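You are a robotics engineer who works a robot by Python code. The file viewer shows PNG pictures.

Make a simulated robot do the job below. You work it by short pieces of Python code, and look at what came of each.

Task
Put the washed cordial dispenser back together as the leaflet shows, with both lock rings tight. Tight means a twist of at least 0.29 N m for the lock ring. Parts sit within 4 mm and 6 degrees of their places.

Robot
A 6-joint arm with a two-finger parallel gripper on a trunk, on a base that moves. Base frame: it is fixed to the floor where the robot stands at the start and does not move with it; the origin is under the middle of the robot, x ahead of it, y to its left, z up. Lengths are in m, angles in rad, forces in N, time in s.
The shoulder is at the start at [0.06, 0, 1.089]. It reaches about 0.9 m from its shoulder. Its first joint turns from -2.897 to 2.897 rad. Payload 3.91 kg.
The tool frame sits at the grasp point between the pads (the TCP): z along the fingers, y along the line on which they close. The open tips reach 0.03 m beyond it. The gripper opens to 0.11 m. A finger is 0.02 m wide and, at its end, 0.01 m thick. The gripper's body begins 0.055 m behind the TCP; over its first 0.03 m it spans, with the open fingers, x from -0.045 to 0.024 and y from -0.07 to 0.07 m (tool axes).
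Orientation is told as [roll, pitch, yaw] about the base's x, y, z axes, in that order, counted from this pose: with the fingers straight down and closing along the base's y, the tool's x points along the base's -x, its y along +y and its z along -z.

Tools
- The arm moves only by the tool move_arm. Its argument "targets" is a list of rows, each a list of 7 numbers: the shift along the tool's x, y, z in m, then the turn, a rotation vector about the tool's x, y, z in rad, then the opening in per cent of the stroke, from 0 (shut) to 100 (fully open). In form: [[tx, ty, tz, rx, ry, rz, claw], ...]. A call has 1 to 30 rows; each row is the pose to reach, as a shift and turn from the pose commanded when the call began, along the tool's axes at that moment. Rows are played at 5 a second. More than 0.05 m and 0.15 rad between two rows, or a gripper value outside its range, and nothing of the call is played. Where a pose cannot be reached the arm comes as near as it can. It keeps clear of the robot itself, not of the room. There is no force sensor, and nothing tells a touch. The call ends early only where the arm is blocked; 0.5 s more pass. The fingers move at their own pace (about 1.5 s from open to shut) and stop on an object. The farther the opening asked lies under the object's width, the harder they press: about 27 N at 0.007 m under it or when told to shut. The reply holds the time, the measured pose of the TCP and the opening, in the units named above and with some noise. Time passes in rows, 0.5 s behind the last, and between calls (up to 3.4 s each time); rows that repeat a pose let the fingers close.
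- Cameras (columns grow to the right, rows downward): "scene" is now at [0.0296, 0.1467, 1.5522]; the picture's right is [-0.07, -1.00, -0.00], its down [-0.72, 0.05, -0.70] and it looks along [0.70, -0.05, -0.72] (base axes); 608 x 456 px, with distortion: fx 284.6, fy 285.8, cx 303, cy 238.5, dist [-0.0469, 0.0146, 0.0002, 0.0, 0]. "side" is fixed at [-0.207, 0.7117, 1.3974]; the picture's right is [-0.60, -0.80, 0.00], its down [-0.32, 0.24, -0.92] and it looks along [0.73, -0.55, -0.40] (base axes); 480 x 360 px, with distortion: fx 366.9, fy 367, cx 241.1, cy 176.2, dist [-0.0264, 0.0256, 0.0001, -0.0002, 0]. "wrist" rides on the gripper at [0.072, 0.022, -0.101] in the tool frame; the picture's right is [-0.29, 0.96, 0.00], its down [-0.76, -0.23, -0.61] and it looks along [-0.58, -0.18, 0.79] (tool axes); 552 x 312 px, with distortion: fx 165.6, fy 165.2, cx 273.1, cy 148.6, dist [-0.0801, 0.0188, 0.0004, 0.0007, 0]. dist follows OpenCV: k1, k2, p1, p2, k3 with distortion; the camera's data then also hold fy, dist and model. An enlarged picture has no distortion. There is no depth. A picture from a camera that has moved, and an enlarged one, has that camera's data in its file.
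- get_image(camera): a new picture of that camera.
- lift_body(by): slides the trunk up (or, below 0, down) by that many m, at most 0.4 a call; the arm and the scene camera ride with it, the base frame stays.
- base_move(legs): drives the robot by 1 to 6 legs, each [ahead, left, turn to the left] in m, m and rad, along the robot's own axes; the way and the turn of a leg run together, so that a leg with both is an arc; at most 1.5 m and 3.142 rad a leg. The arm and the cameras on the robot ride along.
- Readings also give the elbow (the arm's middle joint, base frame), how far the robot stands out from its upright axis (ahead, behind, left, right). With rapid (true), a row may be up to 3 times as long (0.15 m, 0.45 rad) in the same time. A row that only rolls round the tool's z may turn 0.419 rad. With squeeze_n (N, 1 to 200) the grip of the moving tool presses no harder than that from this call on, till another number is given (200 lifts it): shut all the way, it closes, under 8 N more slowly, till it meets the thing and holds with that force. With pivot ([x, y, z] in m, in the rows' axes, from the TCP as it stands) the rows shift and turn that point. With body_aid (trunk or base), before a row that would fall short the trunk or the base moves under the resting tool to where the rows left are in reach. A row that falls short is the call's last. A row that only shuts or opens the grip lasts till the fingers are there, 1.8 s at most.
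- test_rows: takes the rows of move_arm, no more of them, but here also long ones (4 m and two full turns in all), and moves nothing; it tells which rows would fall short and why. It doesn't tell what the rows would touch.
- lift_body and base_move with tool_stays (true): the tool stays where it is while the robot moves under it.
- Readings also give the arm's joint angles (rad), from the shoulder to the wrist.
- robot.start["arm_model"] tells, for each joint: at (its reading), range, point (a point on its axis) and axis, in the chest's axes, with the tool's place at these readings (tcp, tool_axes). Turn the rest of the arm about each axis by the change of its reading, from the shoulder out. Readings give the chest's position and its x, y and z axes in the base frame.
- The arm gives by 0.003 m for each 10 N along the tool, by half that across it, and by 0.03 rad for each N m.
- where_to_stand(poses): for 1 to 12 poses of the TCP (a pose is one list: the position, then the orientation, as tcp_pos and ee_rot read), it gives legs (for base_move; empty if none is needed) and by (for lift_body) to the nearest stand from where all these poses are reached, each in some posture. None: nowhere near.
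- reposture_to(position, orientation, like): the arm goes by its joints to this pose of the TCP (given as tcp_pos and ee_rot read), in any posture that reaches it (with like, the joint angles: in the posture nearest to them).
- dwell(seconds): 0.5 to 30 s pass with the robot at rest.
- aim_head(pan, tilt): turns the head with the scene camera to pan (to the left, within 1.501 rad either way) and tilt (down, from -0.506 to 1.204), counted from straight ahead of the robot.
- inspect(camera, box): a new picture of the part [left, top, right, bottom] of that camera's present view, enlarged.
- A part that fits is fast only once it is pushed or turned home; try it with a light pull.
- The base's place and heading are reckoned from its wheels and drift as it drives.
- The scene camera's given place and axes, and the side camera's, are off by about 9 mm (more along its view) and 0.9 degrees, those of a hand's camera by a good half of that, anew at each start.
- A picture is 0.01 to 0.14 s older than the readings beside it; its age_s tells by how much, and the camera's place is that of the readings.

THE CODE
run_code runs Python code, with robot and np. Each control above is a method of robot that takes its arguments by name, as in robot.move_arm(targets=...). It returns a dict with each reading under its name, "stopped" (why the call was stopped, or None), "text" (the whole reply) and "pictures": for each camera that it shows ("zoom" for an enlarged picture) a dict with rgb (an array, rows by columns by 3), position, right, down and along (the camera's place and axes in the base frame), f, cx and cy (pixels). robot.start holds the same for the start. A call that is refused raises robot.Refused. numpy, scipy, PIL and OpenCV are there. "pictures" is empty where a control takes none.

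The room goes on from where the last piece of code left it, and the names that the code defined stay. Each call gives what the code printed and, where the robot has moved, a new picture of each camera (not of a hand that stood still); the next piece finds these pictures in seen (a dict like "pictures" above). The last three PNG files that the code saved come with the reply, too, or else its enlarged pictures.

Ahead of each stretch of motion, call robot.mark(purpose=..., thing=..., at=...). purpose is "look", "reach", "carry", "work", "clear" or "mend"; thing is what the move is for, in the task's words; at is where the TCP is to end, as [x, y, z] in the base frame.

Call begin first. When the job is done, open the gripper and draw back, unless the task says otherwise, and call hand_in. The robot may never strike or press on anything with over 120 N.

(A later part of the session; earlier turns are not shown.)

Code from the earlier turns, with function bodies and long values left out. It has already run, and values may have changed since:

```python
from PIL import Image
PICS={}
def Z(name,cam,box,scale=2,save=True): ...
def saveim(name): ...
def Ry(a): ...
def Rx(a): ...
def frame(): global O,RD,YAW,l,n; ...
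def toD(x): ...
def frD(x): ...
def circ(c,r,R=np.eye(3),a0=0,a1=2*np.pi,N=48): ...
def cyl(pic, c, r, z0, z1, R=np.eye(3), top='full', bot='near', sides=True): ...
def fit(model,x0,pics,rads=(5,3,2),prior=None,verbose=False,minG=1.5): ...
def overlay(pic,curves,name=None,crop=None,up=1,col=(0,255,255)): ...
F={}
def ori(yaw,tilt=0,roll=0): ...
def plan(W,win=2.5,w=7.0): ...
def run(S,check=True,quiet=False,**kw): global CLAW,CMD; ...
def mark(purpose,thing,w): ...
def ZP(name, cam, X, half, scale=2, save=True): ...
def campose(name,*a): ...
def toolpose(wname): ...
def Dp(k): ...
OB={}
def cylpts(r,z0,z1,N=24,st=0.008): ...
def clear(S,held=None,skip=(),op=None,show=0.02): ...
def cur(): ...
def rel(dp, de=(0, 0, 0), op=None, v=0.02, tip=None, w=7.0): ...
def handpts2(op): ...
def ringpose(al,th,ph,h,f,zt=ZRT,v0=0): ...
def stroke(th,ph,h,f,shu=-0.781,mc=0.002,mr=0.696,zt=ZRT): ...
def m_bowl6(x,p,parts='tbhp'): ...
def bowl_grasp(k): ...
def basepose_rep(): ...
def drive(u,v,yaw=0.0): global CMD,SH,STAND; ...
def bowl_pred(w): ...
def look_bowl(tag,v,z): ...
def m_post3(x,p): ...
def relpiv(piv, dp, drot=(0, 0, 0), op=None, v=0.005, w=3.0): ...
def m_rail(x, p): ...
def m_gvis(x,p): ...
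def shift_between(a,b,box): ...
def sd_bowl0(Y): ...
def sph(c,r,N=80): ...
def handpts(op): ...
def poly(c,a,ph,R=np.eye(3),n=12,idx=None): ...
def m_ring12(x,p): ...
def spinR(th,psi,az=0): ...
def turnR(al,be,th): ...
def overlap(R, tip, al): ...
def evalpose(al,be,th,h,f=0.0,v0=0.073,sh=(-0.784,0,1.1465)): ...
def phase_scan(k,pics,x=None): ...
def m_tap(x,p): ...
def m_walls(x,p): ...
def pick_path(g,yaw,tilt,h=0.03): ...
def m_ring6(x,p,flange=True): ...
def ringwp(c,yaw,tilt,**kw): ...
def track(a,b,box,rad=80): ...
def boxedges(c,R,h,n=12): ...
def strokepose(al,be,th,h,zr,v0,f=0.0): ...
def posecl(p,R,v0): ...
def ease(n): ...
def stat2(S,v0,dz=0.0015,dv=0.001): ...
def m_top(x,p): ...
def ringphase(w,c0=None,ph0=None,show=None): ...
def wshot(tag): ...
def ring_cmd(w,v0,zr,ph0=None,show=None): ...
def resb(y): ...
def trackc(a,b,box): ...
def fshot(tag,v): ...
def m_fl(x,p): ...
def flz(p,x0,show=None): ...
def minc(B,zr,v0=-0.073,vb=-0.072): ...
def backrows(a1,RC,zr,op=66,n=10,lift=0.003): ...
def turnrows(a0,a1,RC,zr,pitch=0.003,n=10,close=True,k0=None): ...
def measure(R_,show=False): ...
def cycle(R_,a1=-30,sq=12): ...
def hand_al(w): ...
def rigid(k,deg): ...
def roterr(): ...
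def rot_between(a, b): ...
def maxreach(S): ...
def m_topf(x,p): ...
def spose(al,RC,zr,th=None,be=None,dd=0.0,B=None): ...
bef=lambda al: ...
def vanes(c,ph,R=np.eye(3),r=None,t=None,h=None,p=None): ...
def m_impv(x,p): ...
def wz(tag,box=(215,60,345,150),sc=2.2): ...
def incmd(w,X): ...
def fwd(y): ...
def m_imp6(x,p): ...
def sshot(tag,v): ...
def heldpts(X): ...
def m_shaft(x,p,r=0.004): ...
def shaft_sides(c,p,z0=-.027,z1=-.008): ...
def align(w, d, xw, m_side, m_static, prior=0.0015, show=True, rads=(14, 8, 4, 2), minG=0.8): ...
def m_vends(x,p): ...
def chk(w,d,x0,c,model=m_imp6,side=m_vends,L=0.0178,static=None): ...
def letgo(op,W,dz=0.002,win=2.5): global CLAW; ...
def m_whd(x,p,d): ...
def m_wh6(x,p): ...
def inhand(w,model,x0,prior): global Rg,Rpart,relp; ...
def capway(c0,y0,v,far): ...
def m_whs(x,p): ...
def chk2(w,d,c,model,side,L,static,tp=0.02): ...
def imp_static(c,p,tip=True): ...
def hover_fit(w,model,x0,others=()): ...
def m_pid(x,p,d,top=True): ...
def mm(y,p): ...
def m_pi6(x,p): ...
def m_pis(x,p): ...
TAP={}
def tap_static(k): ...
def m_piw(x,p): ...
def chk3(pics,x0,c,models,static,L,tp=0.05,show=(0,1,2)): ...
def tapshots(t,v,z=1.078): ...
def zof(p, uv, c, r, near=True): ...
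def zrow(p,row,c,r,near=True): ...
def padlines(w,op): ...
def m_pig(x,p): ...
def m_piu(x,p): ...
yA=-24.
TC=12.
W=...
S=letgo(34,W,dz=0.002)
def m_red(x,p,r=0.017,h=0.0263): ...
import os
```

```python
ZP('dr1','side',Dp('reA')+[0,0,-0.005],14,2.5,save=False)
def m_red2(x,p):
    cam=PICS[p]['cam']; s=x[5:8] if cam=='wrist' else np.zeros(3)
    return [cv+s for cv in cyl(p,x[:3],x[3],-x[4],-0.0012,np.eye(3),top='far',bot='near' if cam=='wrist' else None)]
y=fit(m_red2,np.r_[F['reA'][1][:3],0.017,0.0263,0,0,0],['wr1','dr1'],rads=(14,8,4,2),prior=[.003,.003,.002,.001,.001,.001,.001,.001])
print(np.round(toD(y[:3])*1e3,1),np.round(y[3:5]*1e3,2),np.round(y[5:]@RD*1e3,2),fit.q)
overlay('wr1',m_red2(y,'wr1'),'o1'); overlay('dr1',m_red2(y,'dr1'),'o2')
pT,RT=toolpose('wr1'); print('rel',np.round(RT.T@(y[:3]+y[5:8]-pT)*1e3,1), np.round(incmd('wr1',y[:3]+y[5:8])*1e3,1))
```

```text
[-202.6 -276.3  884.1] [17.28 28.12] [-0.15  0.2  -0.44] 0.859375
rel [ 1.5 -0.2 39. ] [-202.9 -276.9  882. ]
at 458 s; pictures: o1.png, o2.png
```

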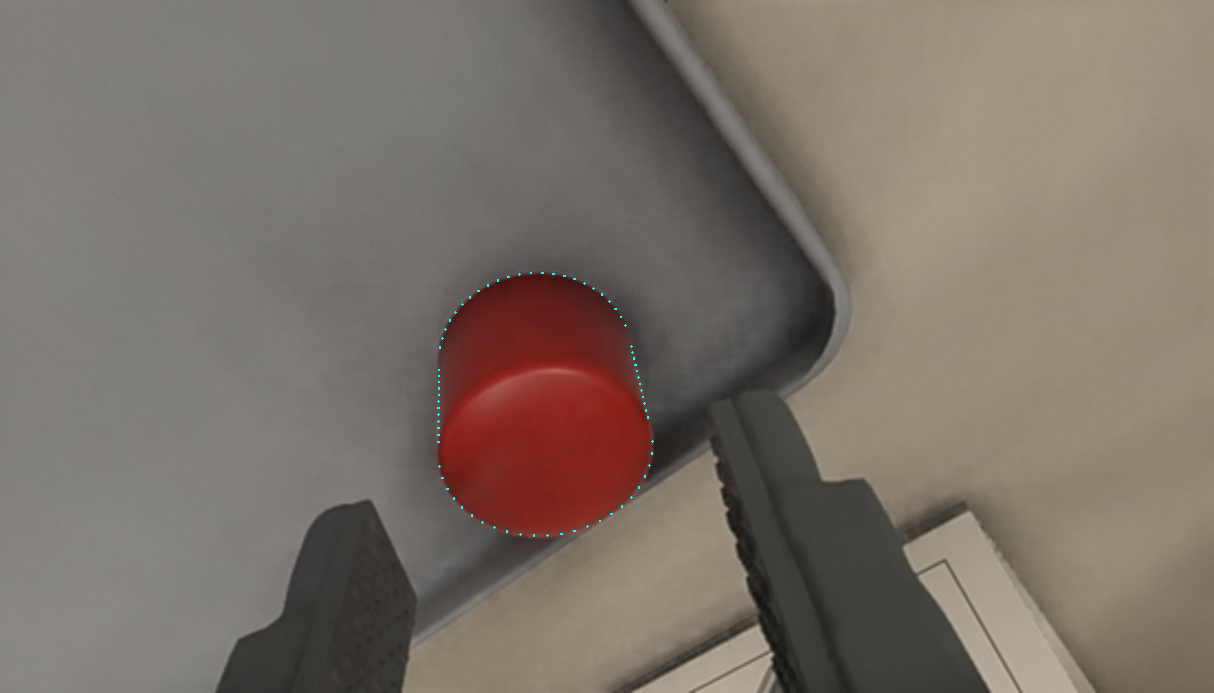

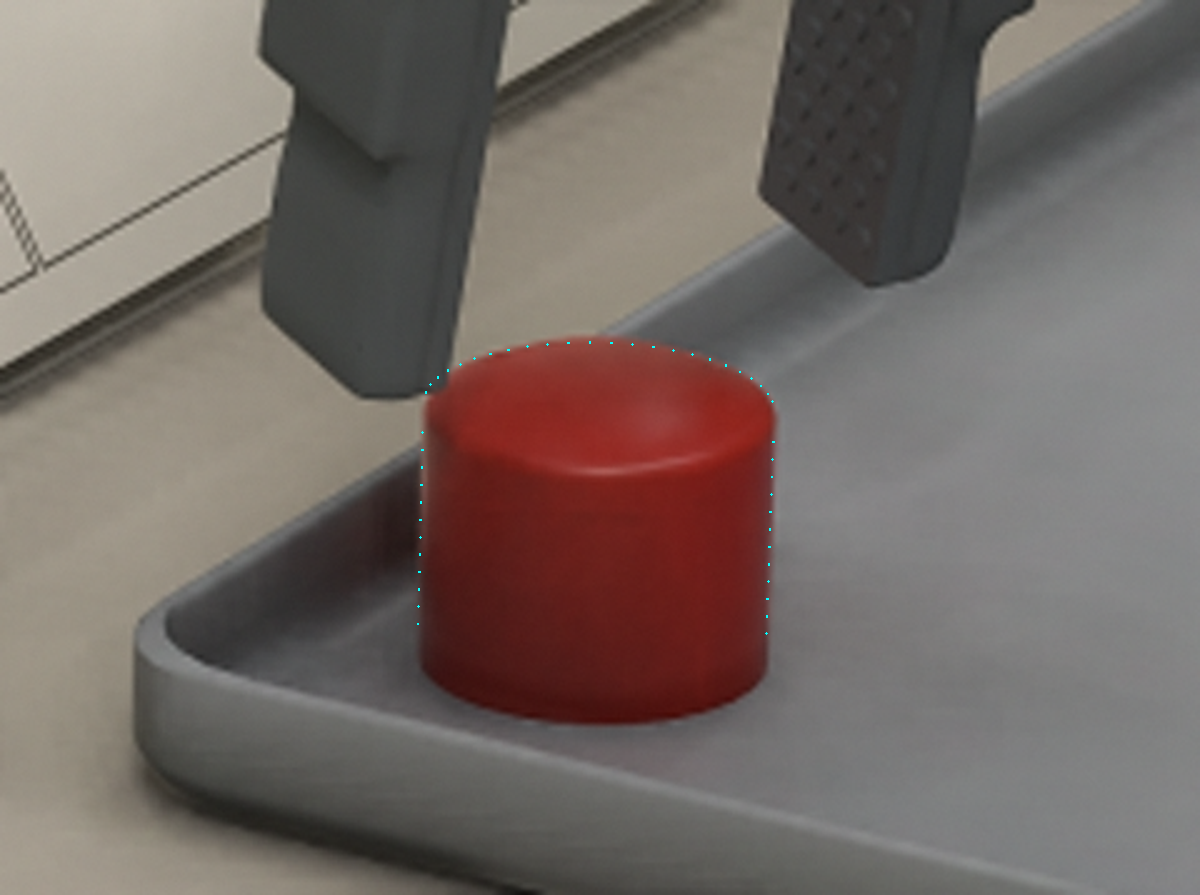

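```python
yRed=y.copy()
W=[rel((1.0,-0.6,-12),op=44,v=0.012),rel((2.1,-1.1,-24.6),v=0.008)]
S=plan(W); clear(S,skip=('reA',),op=0.046); mark('reach','red cap',W[-1]); run(S+[(S[-1][0],0.)],squeeze_n=27)
wshot('wr2'); ZP('dr2','side',Dp('reA')+[0,0,-0.005],14,2.5)
RC,HC=0.0172,0.0275
def m_redw(x,p):
    R=Rx(x[3])@Ry(x[4]); o=campose(p)[0]; a=np.arctan2(*(o-x[:3])[1::-1])
    return [x[:3]+circ([0,0,-.0012],RC,a0=a+np.pi-0.8,a1=a+np.pi+0.8,N=16)@R.T, x[:3]+circ([0,0,-HC],RC,a0=a-1.35,a1=a+1.35,N=30)@R.T]+cyl(p,x[:3],RC,-HC,-.019,R,top=None,bot=None)
pT,RT=toolpose('wr2'); x=fit(m_redw,np.r_[yRed[:3],0,0],['wr2'],rads=(12,6,3,2),prior=[.0015,.0015,.0004,.004,.004]); relp=RT.T@(x[:3]-pT); Rg=RD.T@RT; Rpart=RT.T@Rx(x[-2])@Ry(x[-1])
print(np.round(toD(x[:3])*1e3,1),np.degrees(RD.T@[x[3],x[4],0]),fit.q,np.round(relp*1e3,2)); overlay('wr2',m_redw(x,'wr2'),'o1')
```

```text
rows 5 near: {'fing-table': (np.float64(11.0), 4), 'fing-trayrim': (np.float64(2.3), 4)}
t 460.1 stop None tipD [-201.7 -276.5  871.3] eul [-24.06  12.1   -0.09] cam-cmd [-0.   0.9  1.4] read-cmd [-1.   1.5  1.8] deg [-0.12 -0.05 -0.07] open 0.0339 q [0.445, 1.204, 0.0, 0.937, 0.003, 0.789, -0.028] trunk 0.003
[-203.9 -275.4  885.3] [ 0.0241 -0.003   0.    ] 0.9066666666666666 [-0.56  0.13 12.35]
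at 460 s; pictures: scene, wrist, side, dr2.png, o1.png
```

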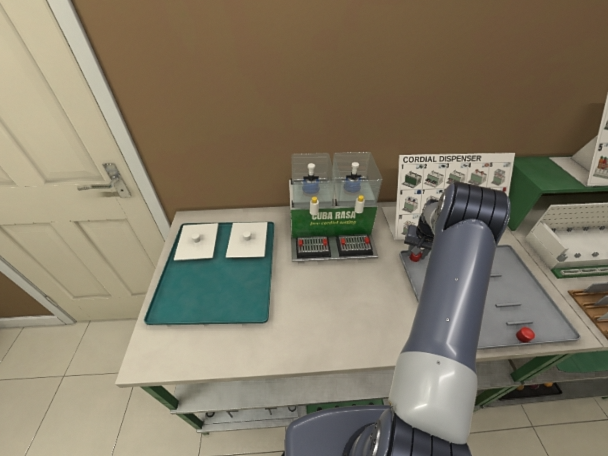

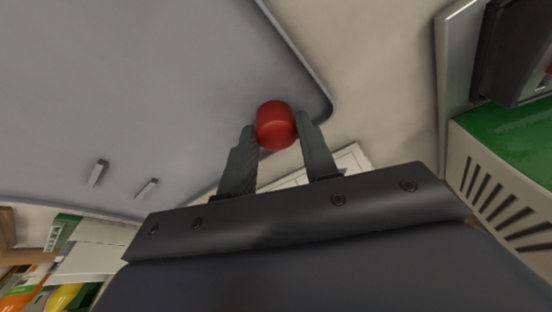

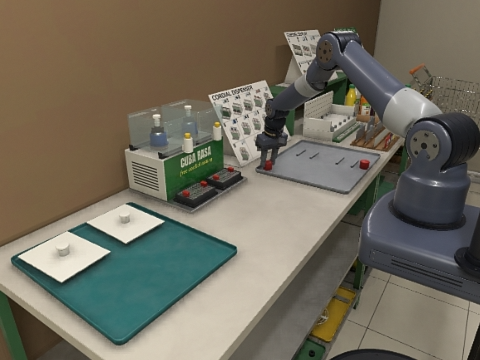

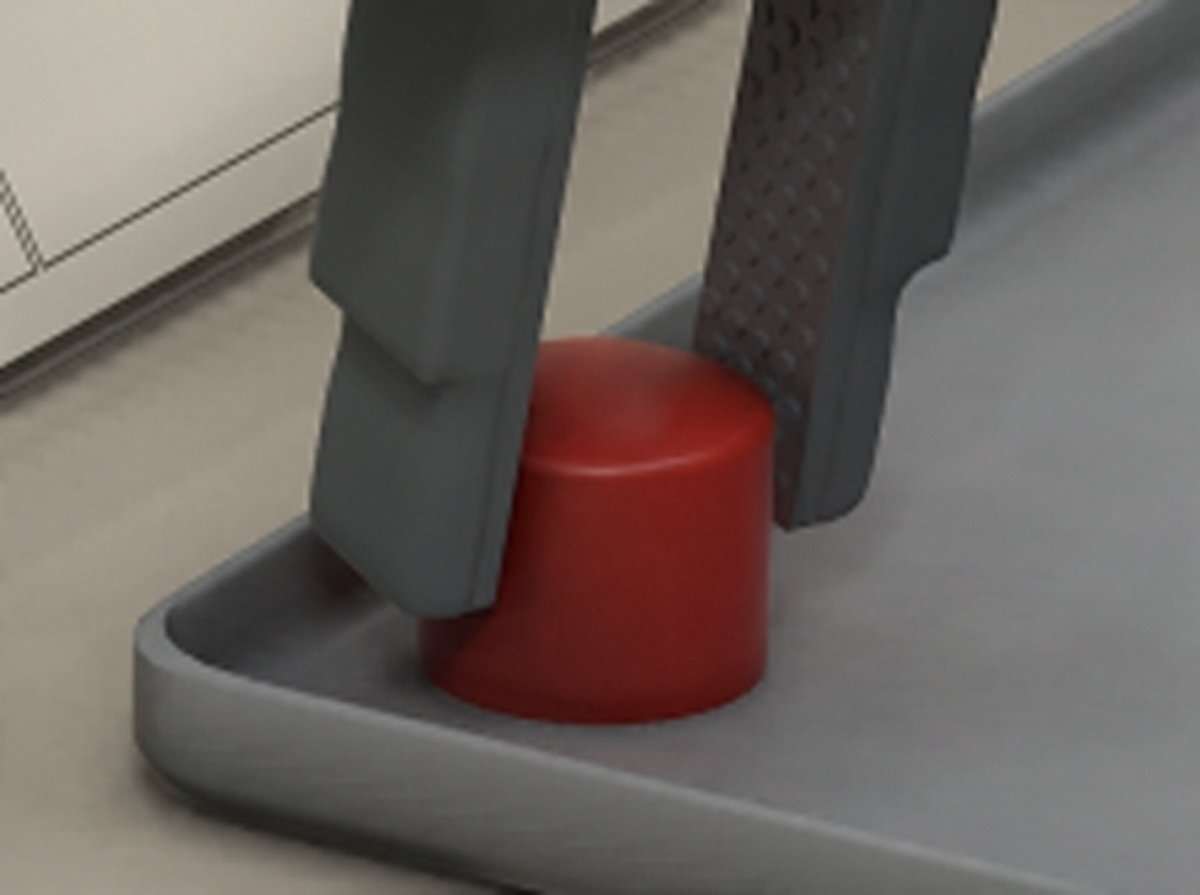

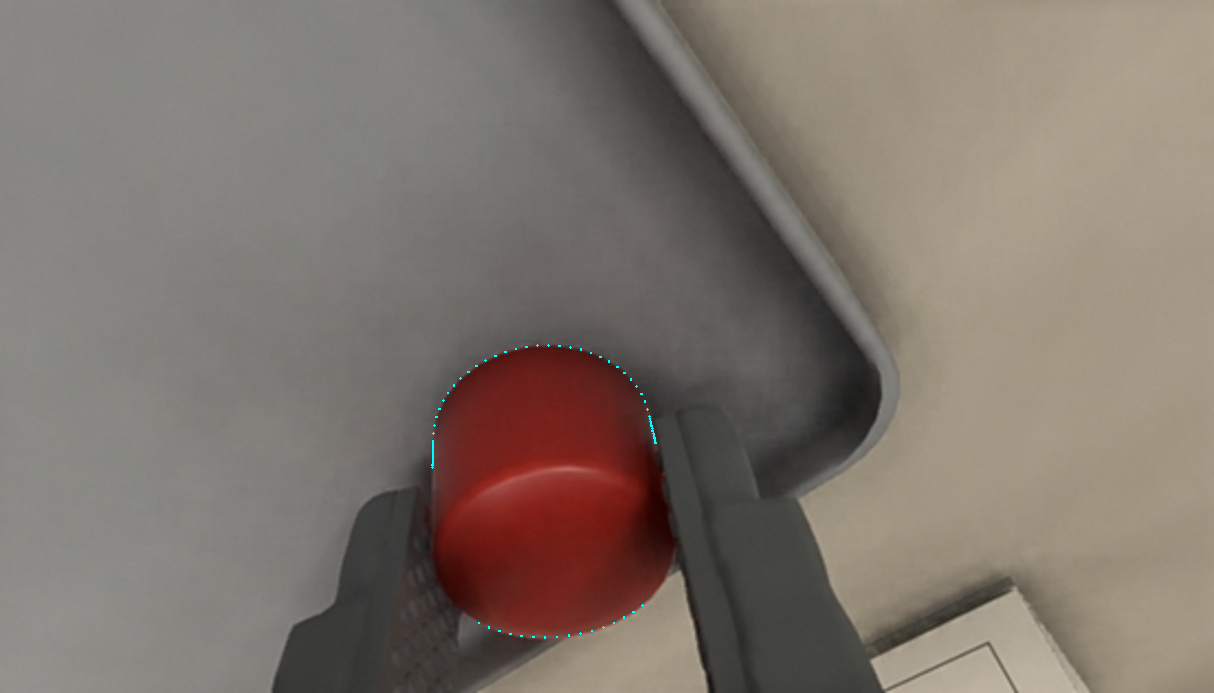

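```python
RC,HC=0.01745,0.0281
x=fit(m_redw,np.r_[yRed[:3],0,0],['wr2'],rads=(6,3,2),prior=[.0015,.0015,.0004,.004,.004]); relp=RT.T@(x[:3]-pT); Rg=RD.T@RT; Rpart=RT.T@Rx(x[-2])@Ry(x[-1])
print(np.round(toD(x[:3])*1e3,1),np.degrees(RD.T@[x[3],x[4],0]),fit.q,np.round(relp*1e3,2))
OB.pop('reA',None); tR=toD(TAP['R'][:3]); Hp=heldpts(cylpts(RC,-HC,0))
p,e=cur(); c0=p+ori(*e)@relp
W=[ringwp(c0+[-0.002,0,0.04],yA,TC,v=0.025), ringwp(np.array([-0.20,-0.19,1.03]),-14,TC,v=0.044), ringwp(tR+[-0.050,-0.030,0.062],-4,TC,v=0.04), ringwp(tR+[-0.009,-0.002,0.058],0,TC,v=0.022), ringwp(tR+[-0.0015,0,0.053],0,TC,v=0.008), ringwp(tR+[-0.0015,0,0.0465],0,TC,v=0.005)]
S=plan(W); d=clear(S,held=Hp,op=0.035,show=0.03); print(maxreach(S))
if d>0.0005: mark('carry','red cap',W[-1]); run(S)
def redshots(t,v,z=1.078): wshot('w'+t); ZP('d'+t,'side',[-0.125,v,z],16,2.5,save=False); ZP('s'+t,'scene',[-0.125,v,z],22,2,save=False); return ['w'+t,'d'+t,'s'+t]
pp=redshots('R1',-0.0716,1.07)
for p_ in pp: saveim(p_)
```

```text
[-202.7 -276.2  884. ] [ 0.0261 -0.0041  0.    ] 0.9333333333333333 [-1.68 -0.17 13.97]
rows 15 near: {'fing-table': (np.float64(13.7), 0), 'fing-trayrim': (np.float64(5.0), 0), 'fing-setR': (np.float64(10.8), 13), 'fing-pisR': (np.float64(21.2), 14), 'held-table': (np.float64(0.4), 0), 'held-trayrim': (np.float64(2.2), 0), 'held-setR': (np.float64(4.3), 13), 'held-pisR': (np.float64(9.0), 14)}
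0.6386
at 460 s; pictures: wR1.png, dR1.png, sR1.png
```

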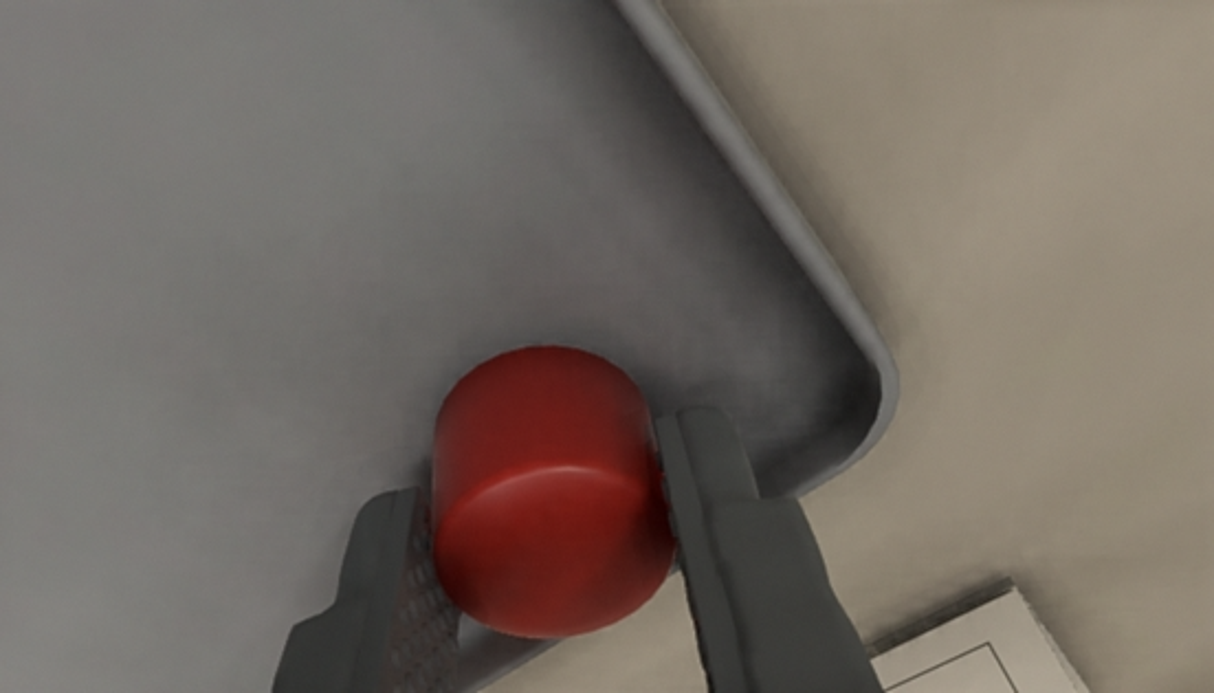

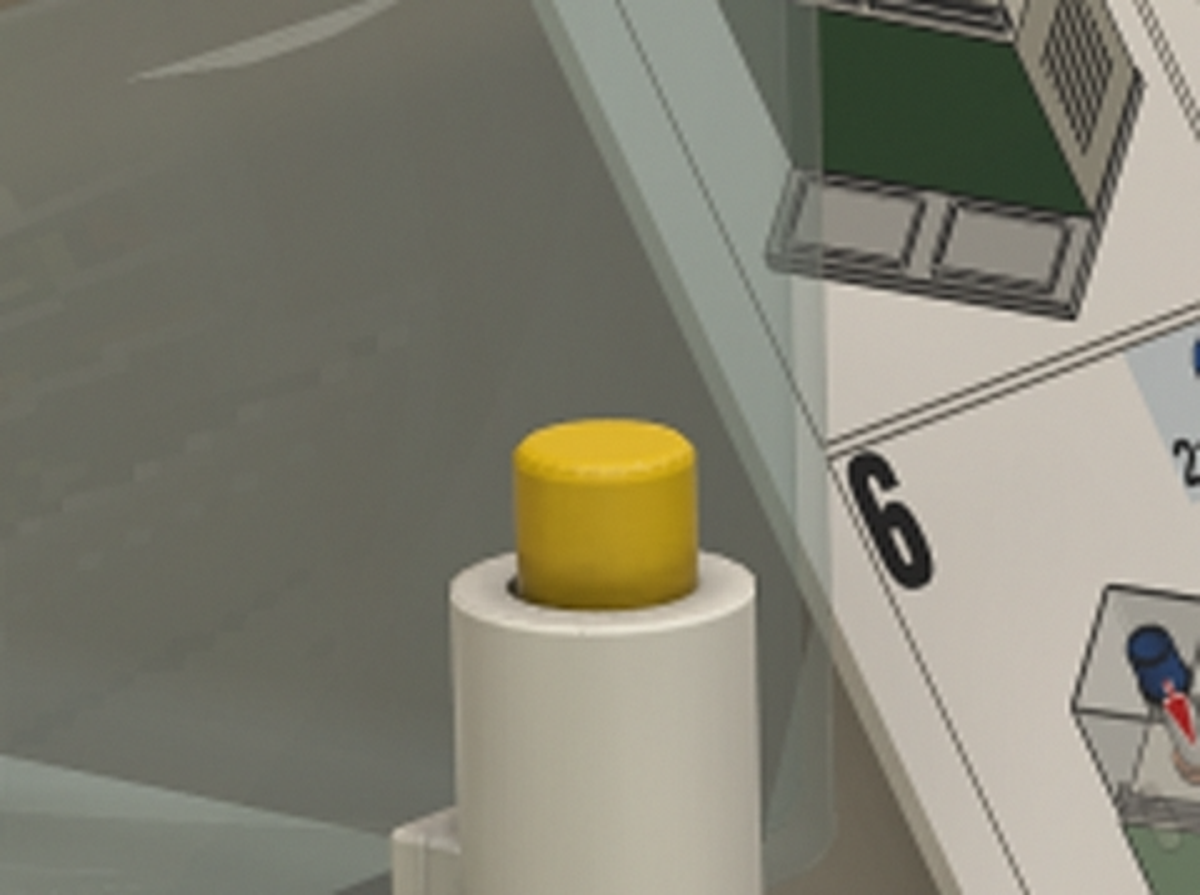

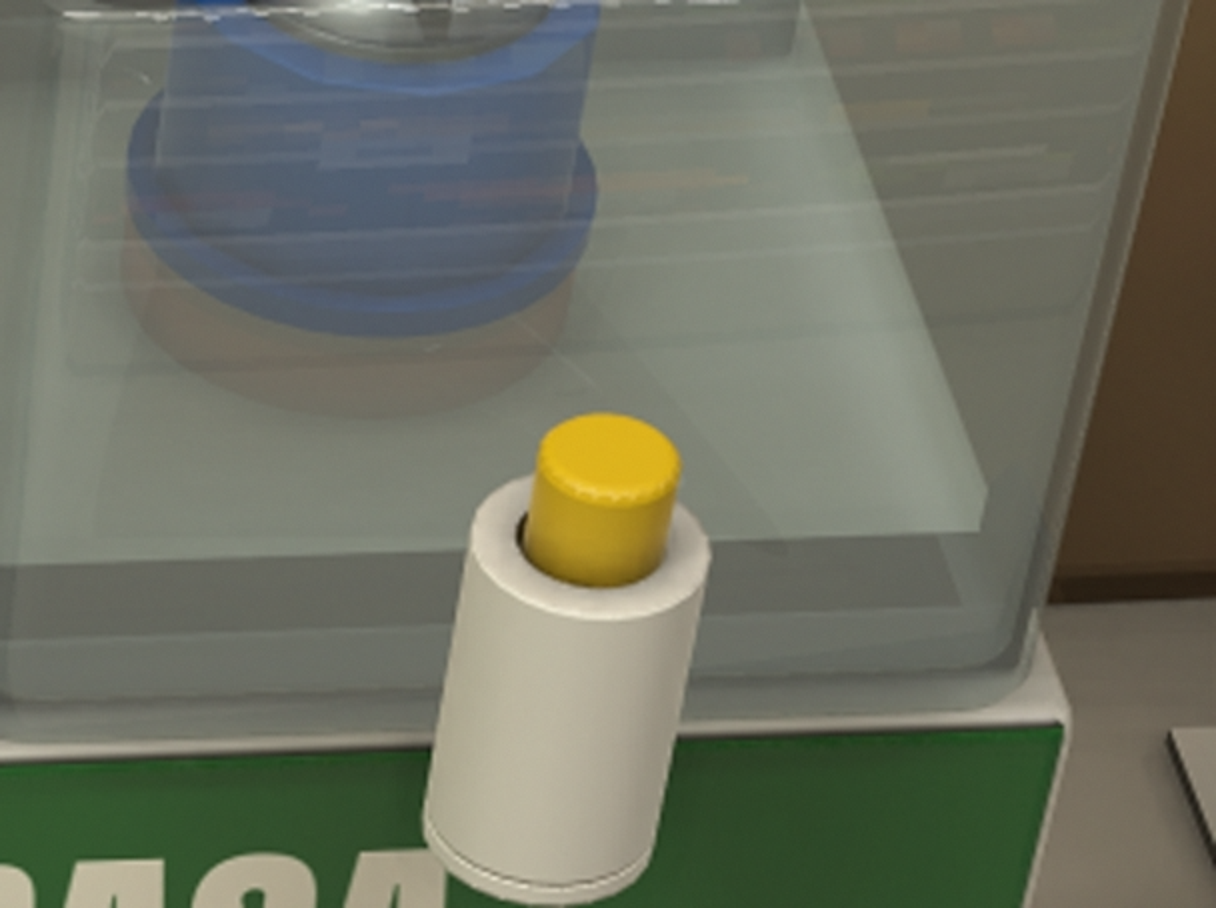

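```python
mark('carry','red cap',W[-1]); run(S)
pp=redshots('R1',-0.0716,1.078)
pT,RT=toolpose(pp[0]); Q=RT@Rpart; ax=Q[:,2]; x0=np.r_[pT+RT@relp,-ax[1],ax[0]]
def m_reds(x,p):
    R=Rx(x[3])@Ry(x[4]); return cyl(p,x[:3],RC,-HC,-.018,R,top=None,bot='near')
def tap_st2(k): return lambda p:cyl(p,TAP[k][:3],.01354,-.025,0,top='near',bot=None)
yC,oC=chk3(pp,x0,TAP['R'][:3],[m_redw,m_reds,m_reds],tap_st2('R'),HC,tp=0.01)
```

```text
t 463.7 stop None tipD [-123.7  -72.7 1091.5] eul [-0.13 12.03 -0.24] cam-cmd [ 1.3 -1.1  0.8] read-cmd [1.1 0.9 1.3] deg [-0.24 -0.03 -0.18] open 0.0339 q [0.117, 0.967, 0.0, 0.691, 0.021, 1.272, -0.119] trunk 0.003
top [-125.9  -70.9 1103.8] tilt [-0.17  0.03] shifts [ 1.7 -1.9 -0.3] [ 2.7 -1.  -1.8] q 0.9
bottom - target [-1.28  0.66 18.22]
at 464 s; pictures: scene, wrist, side, o1.png, o2.png, o3.png
```

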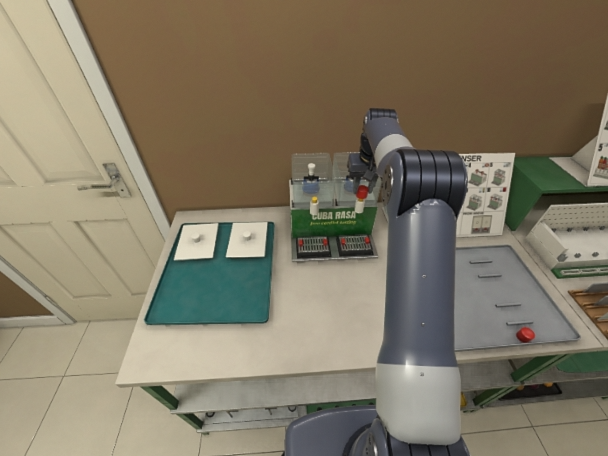

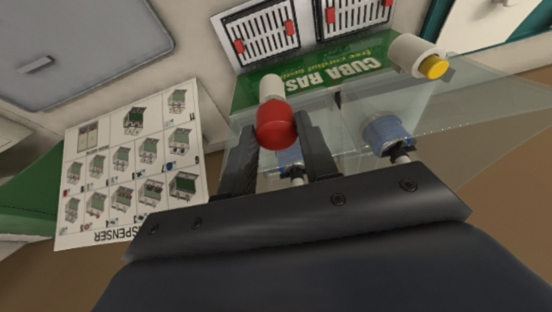

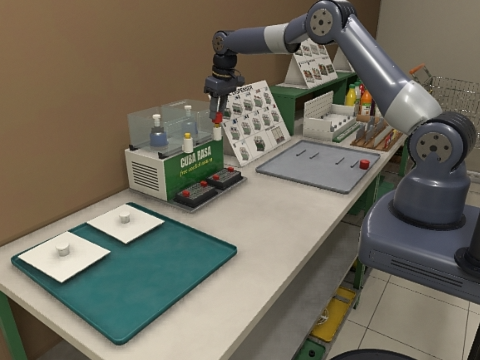

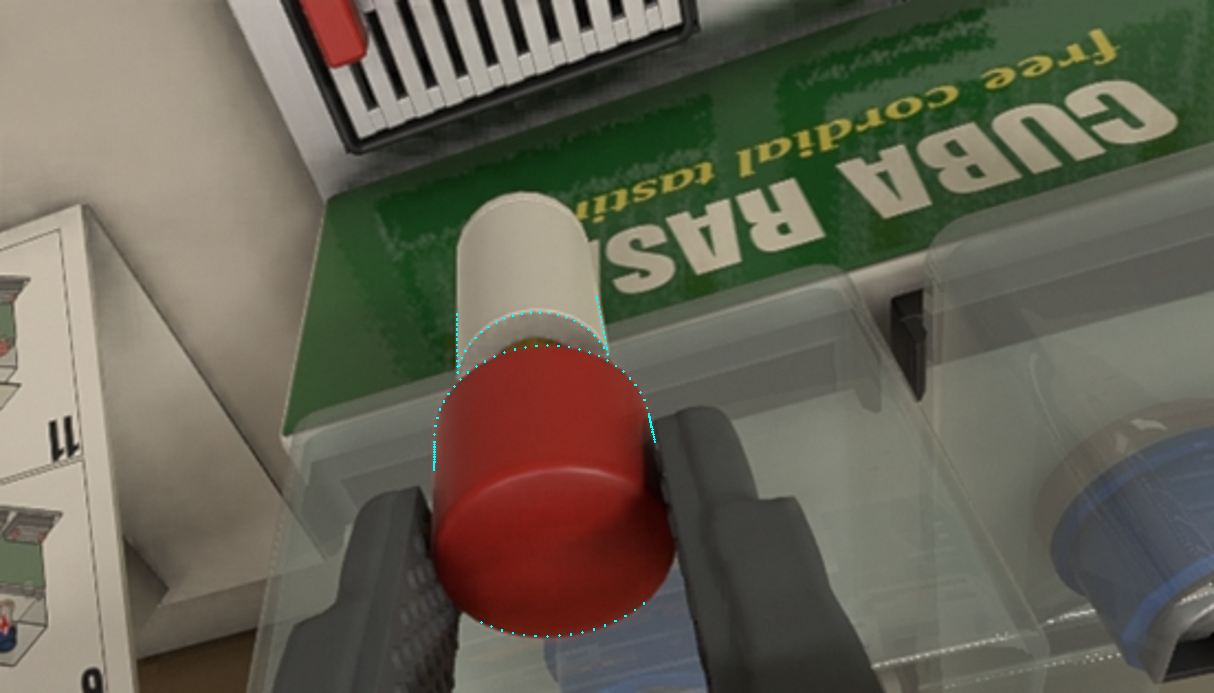

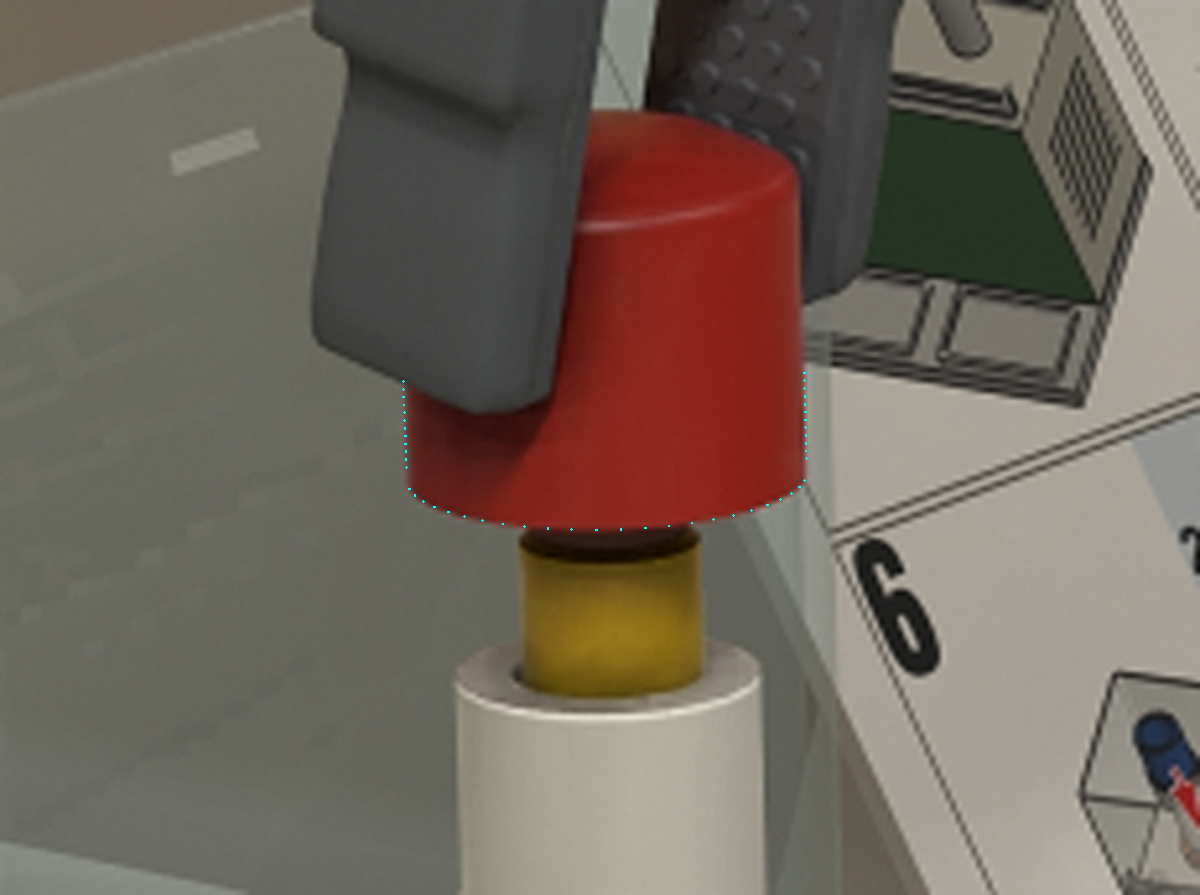

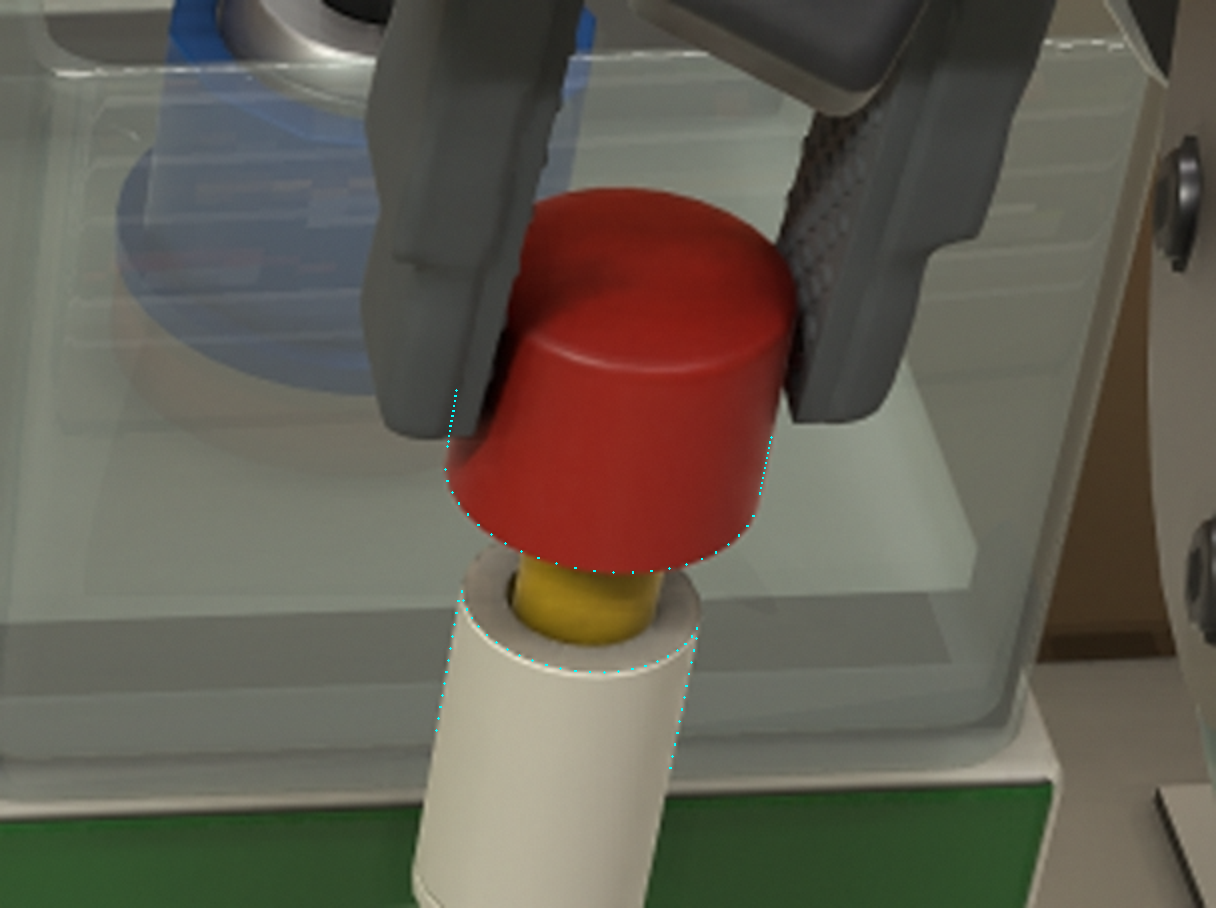

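```python
W=[rel((1.1,-0.7,-3),v=0.003),rel((1.1,-0.7,-14),v=0.005)]
S=plan(W); mark('carry','red cap',W[-1]); run(S)
pp=redshots('R2',-0.0716,1.068)
pT,RT=toolpose(pp[0]); Q=RT@Rpart; ax=Q[:,2]; x0=np.r_[pT+RT@relp,-ax[1],ax[0]]
def tap_st3(k): return lambda p:cyl(p,TAP[k][:3],.01354,-.040,-0.012,top=None,bot=None)+cyl(p,TAP[k][:3],.01354,-TH,-0.012,top=None,bot='near',sides=False)
TH=0.0435
yC,oC=chk3(pp,x0,TAP['R'][:3],[m_redw,m_reds,m_reds],lambda p:cyl(p,TAP['R'][:3],.01354,-.038,-0.012,top=None,bot=None),HC,tp=0.01)
```

```text
t 465.2 stop None tipD [-124.5  -70.9 1075. ] eul [-0.14 11.93 -0.25] cam-cmd [-0.4  1.4 -1.6] read-cmd [-0.9  0.4  0.8] deg [-0.24  0.07 -0.19] open 0.0339 q [0.119, 0.981, 0.0, 0.712, 0.021, 1.239, -0.122] trunk 0.003
top [-125.6  -71.9 1087.3] tilt [-0.66 -1.02] shifts [ 0.3  1.1 -0.2] [ 3.2 -1.1 -0. ] q 0.88
bottom - target [-0.56 -0.63  1.72]
at 465 s; pictures: scene, wrist, side, o1.png, o2.png, o3.png
```

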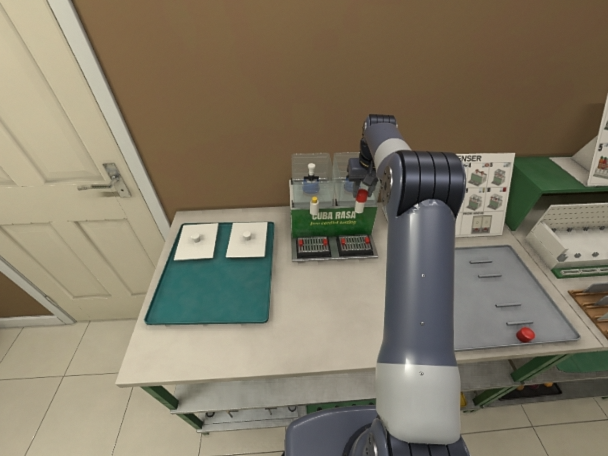

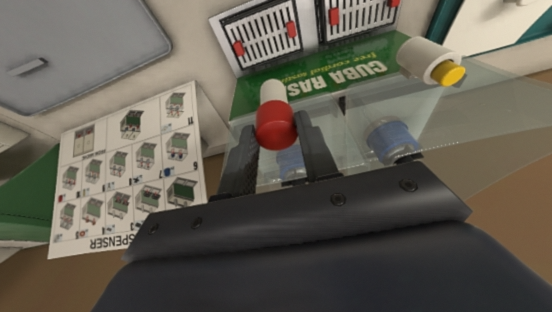

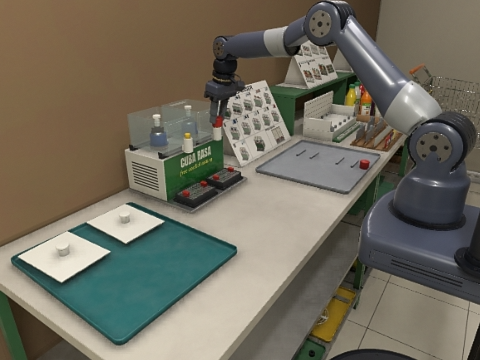

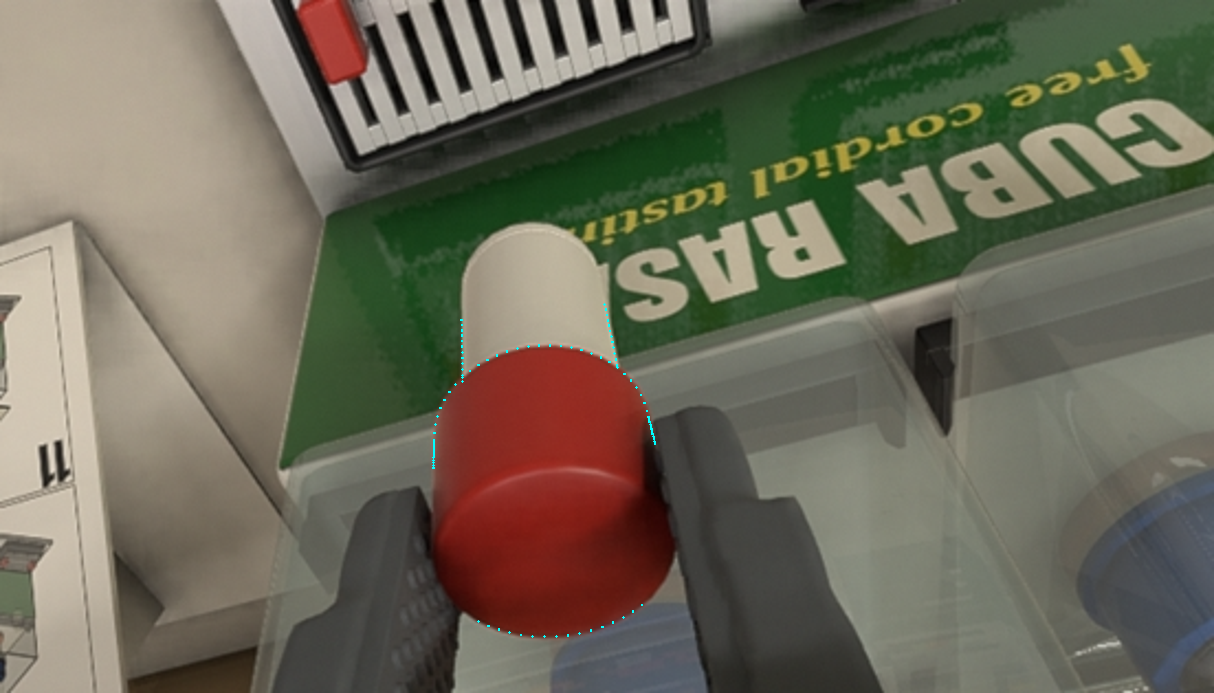

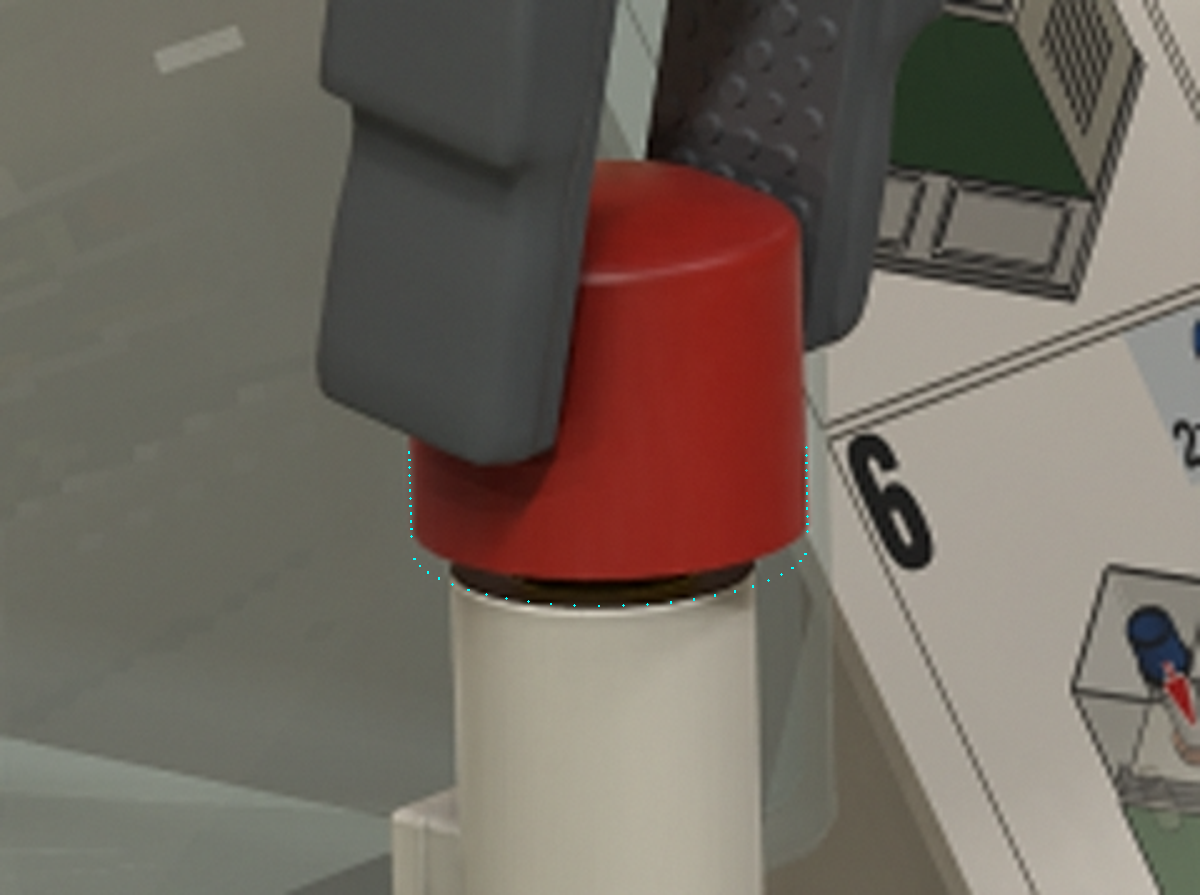

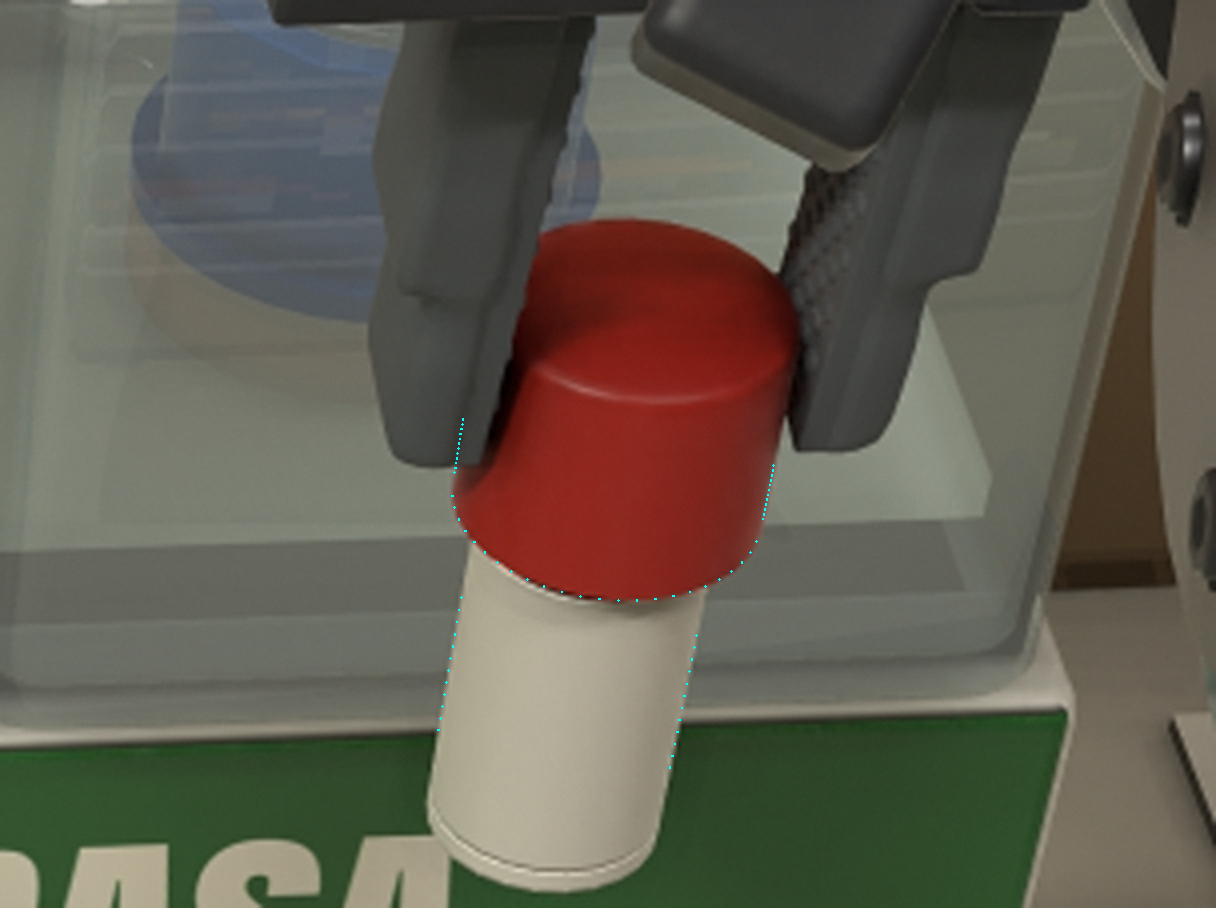

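```python
def chk4(pics,x0,k,L,rads=(5,3,2),tp=0.005,lo=-.038,hi=-0.012):
    c=TAP[k][:3]; models=[m_redw,m_reds,m_reds]
    def mm(y,p):
        i=pics.index(p); s=y[5+3*i:8+3*i]
        return [cv+s for cv in models[i](y[:5],p)+cyl(p,c,.01354,lo,hi,top=None,bot=None)]
    y=np.r_[x0]
    y=fit(mm,y,pics,rads=rads,prior=[.003]*3+[tp]*2+[.001]*3+[.0003]*3+[.001]*3,minG=0.8)
    print('top',np.round(toD(y[:3])*1e3,1),'tilt',np.round(np.degrees(RD.T@[y[3],y[4],0])[:2],2),'shifts',[np.round(y[5+3*i:8+3*i]@RD*1e3,1) for i in range(3)],'q',round(fit.q,2))
    for i in range(3): overlay(pics[i],mm(y,pics[i]),'o%d'%(i+1))
    bot=y[:3]+Rx(y[3])@Ry(y[4])@[0,0,-L]; o=(bot-c)@RD*1e3; print('bottom - target',np.round(o,2)); return y,o
xx=np.r_[frD([-0.1250,-0.0718,1.0896]),0,0, RD@[0.0,0.001,-0.0024], 0,0,0, RD@[0.0027,-0.001,-0.0018]]
yC,oC=chk4(pp,xx,'R',HC,rads=(6,4,2))
```

```text
top [-125.1  -72.2 1089.4] tilt [-0.23 -0.01] shifts [array([ 0.1,  1.2, -2.3]), array([-0. , -0.1,  0. ]), array([ 2.8, -1. , -2.1])] q 0.93
bottom - target [-0.48 -0.65  3.76]
at 465 s; pictures: o1.png, o2.png, o3.png
```

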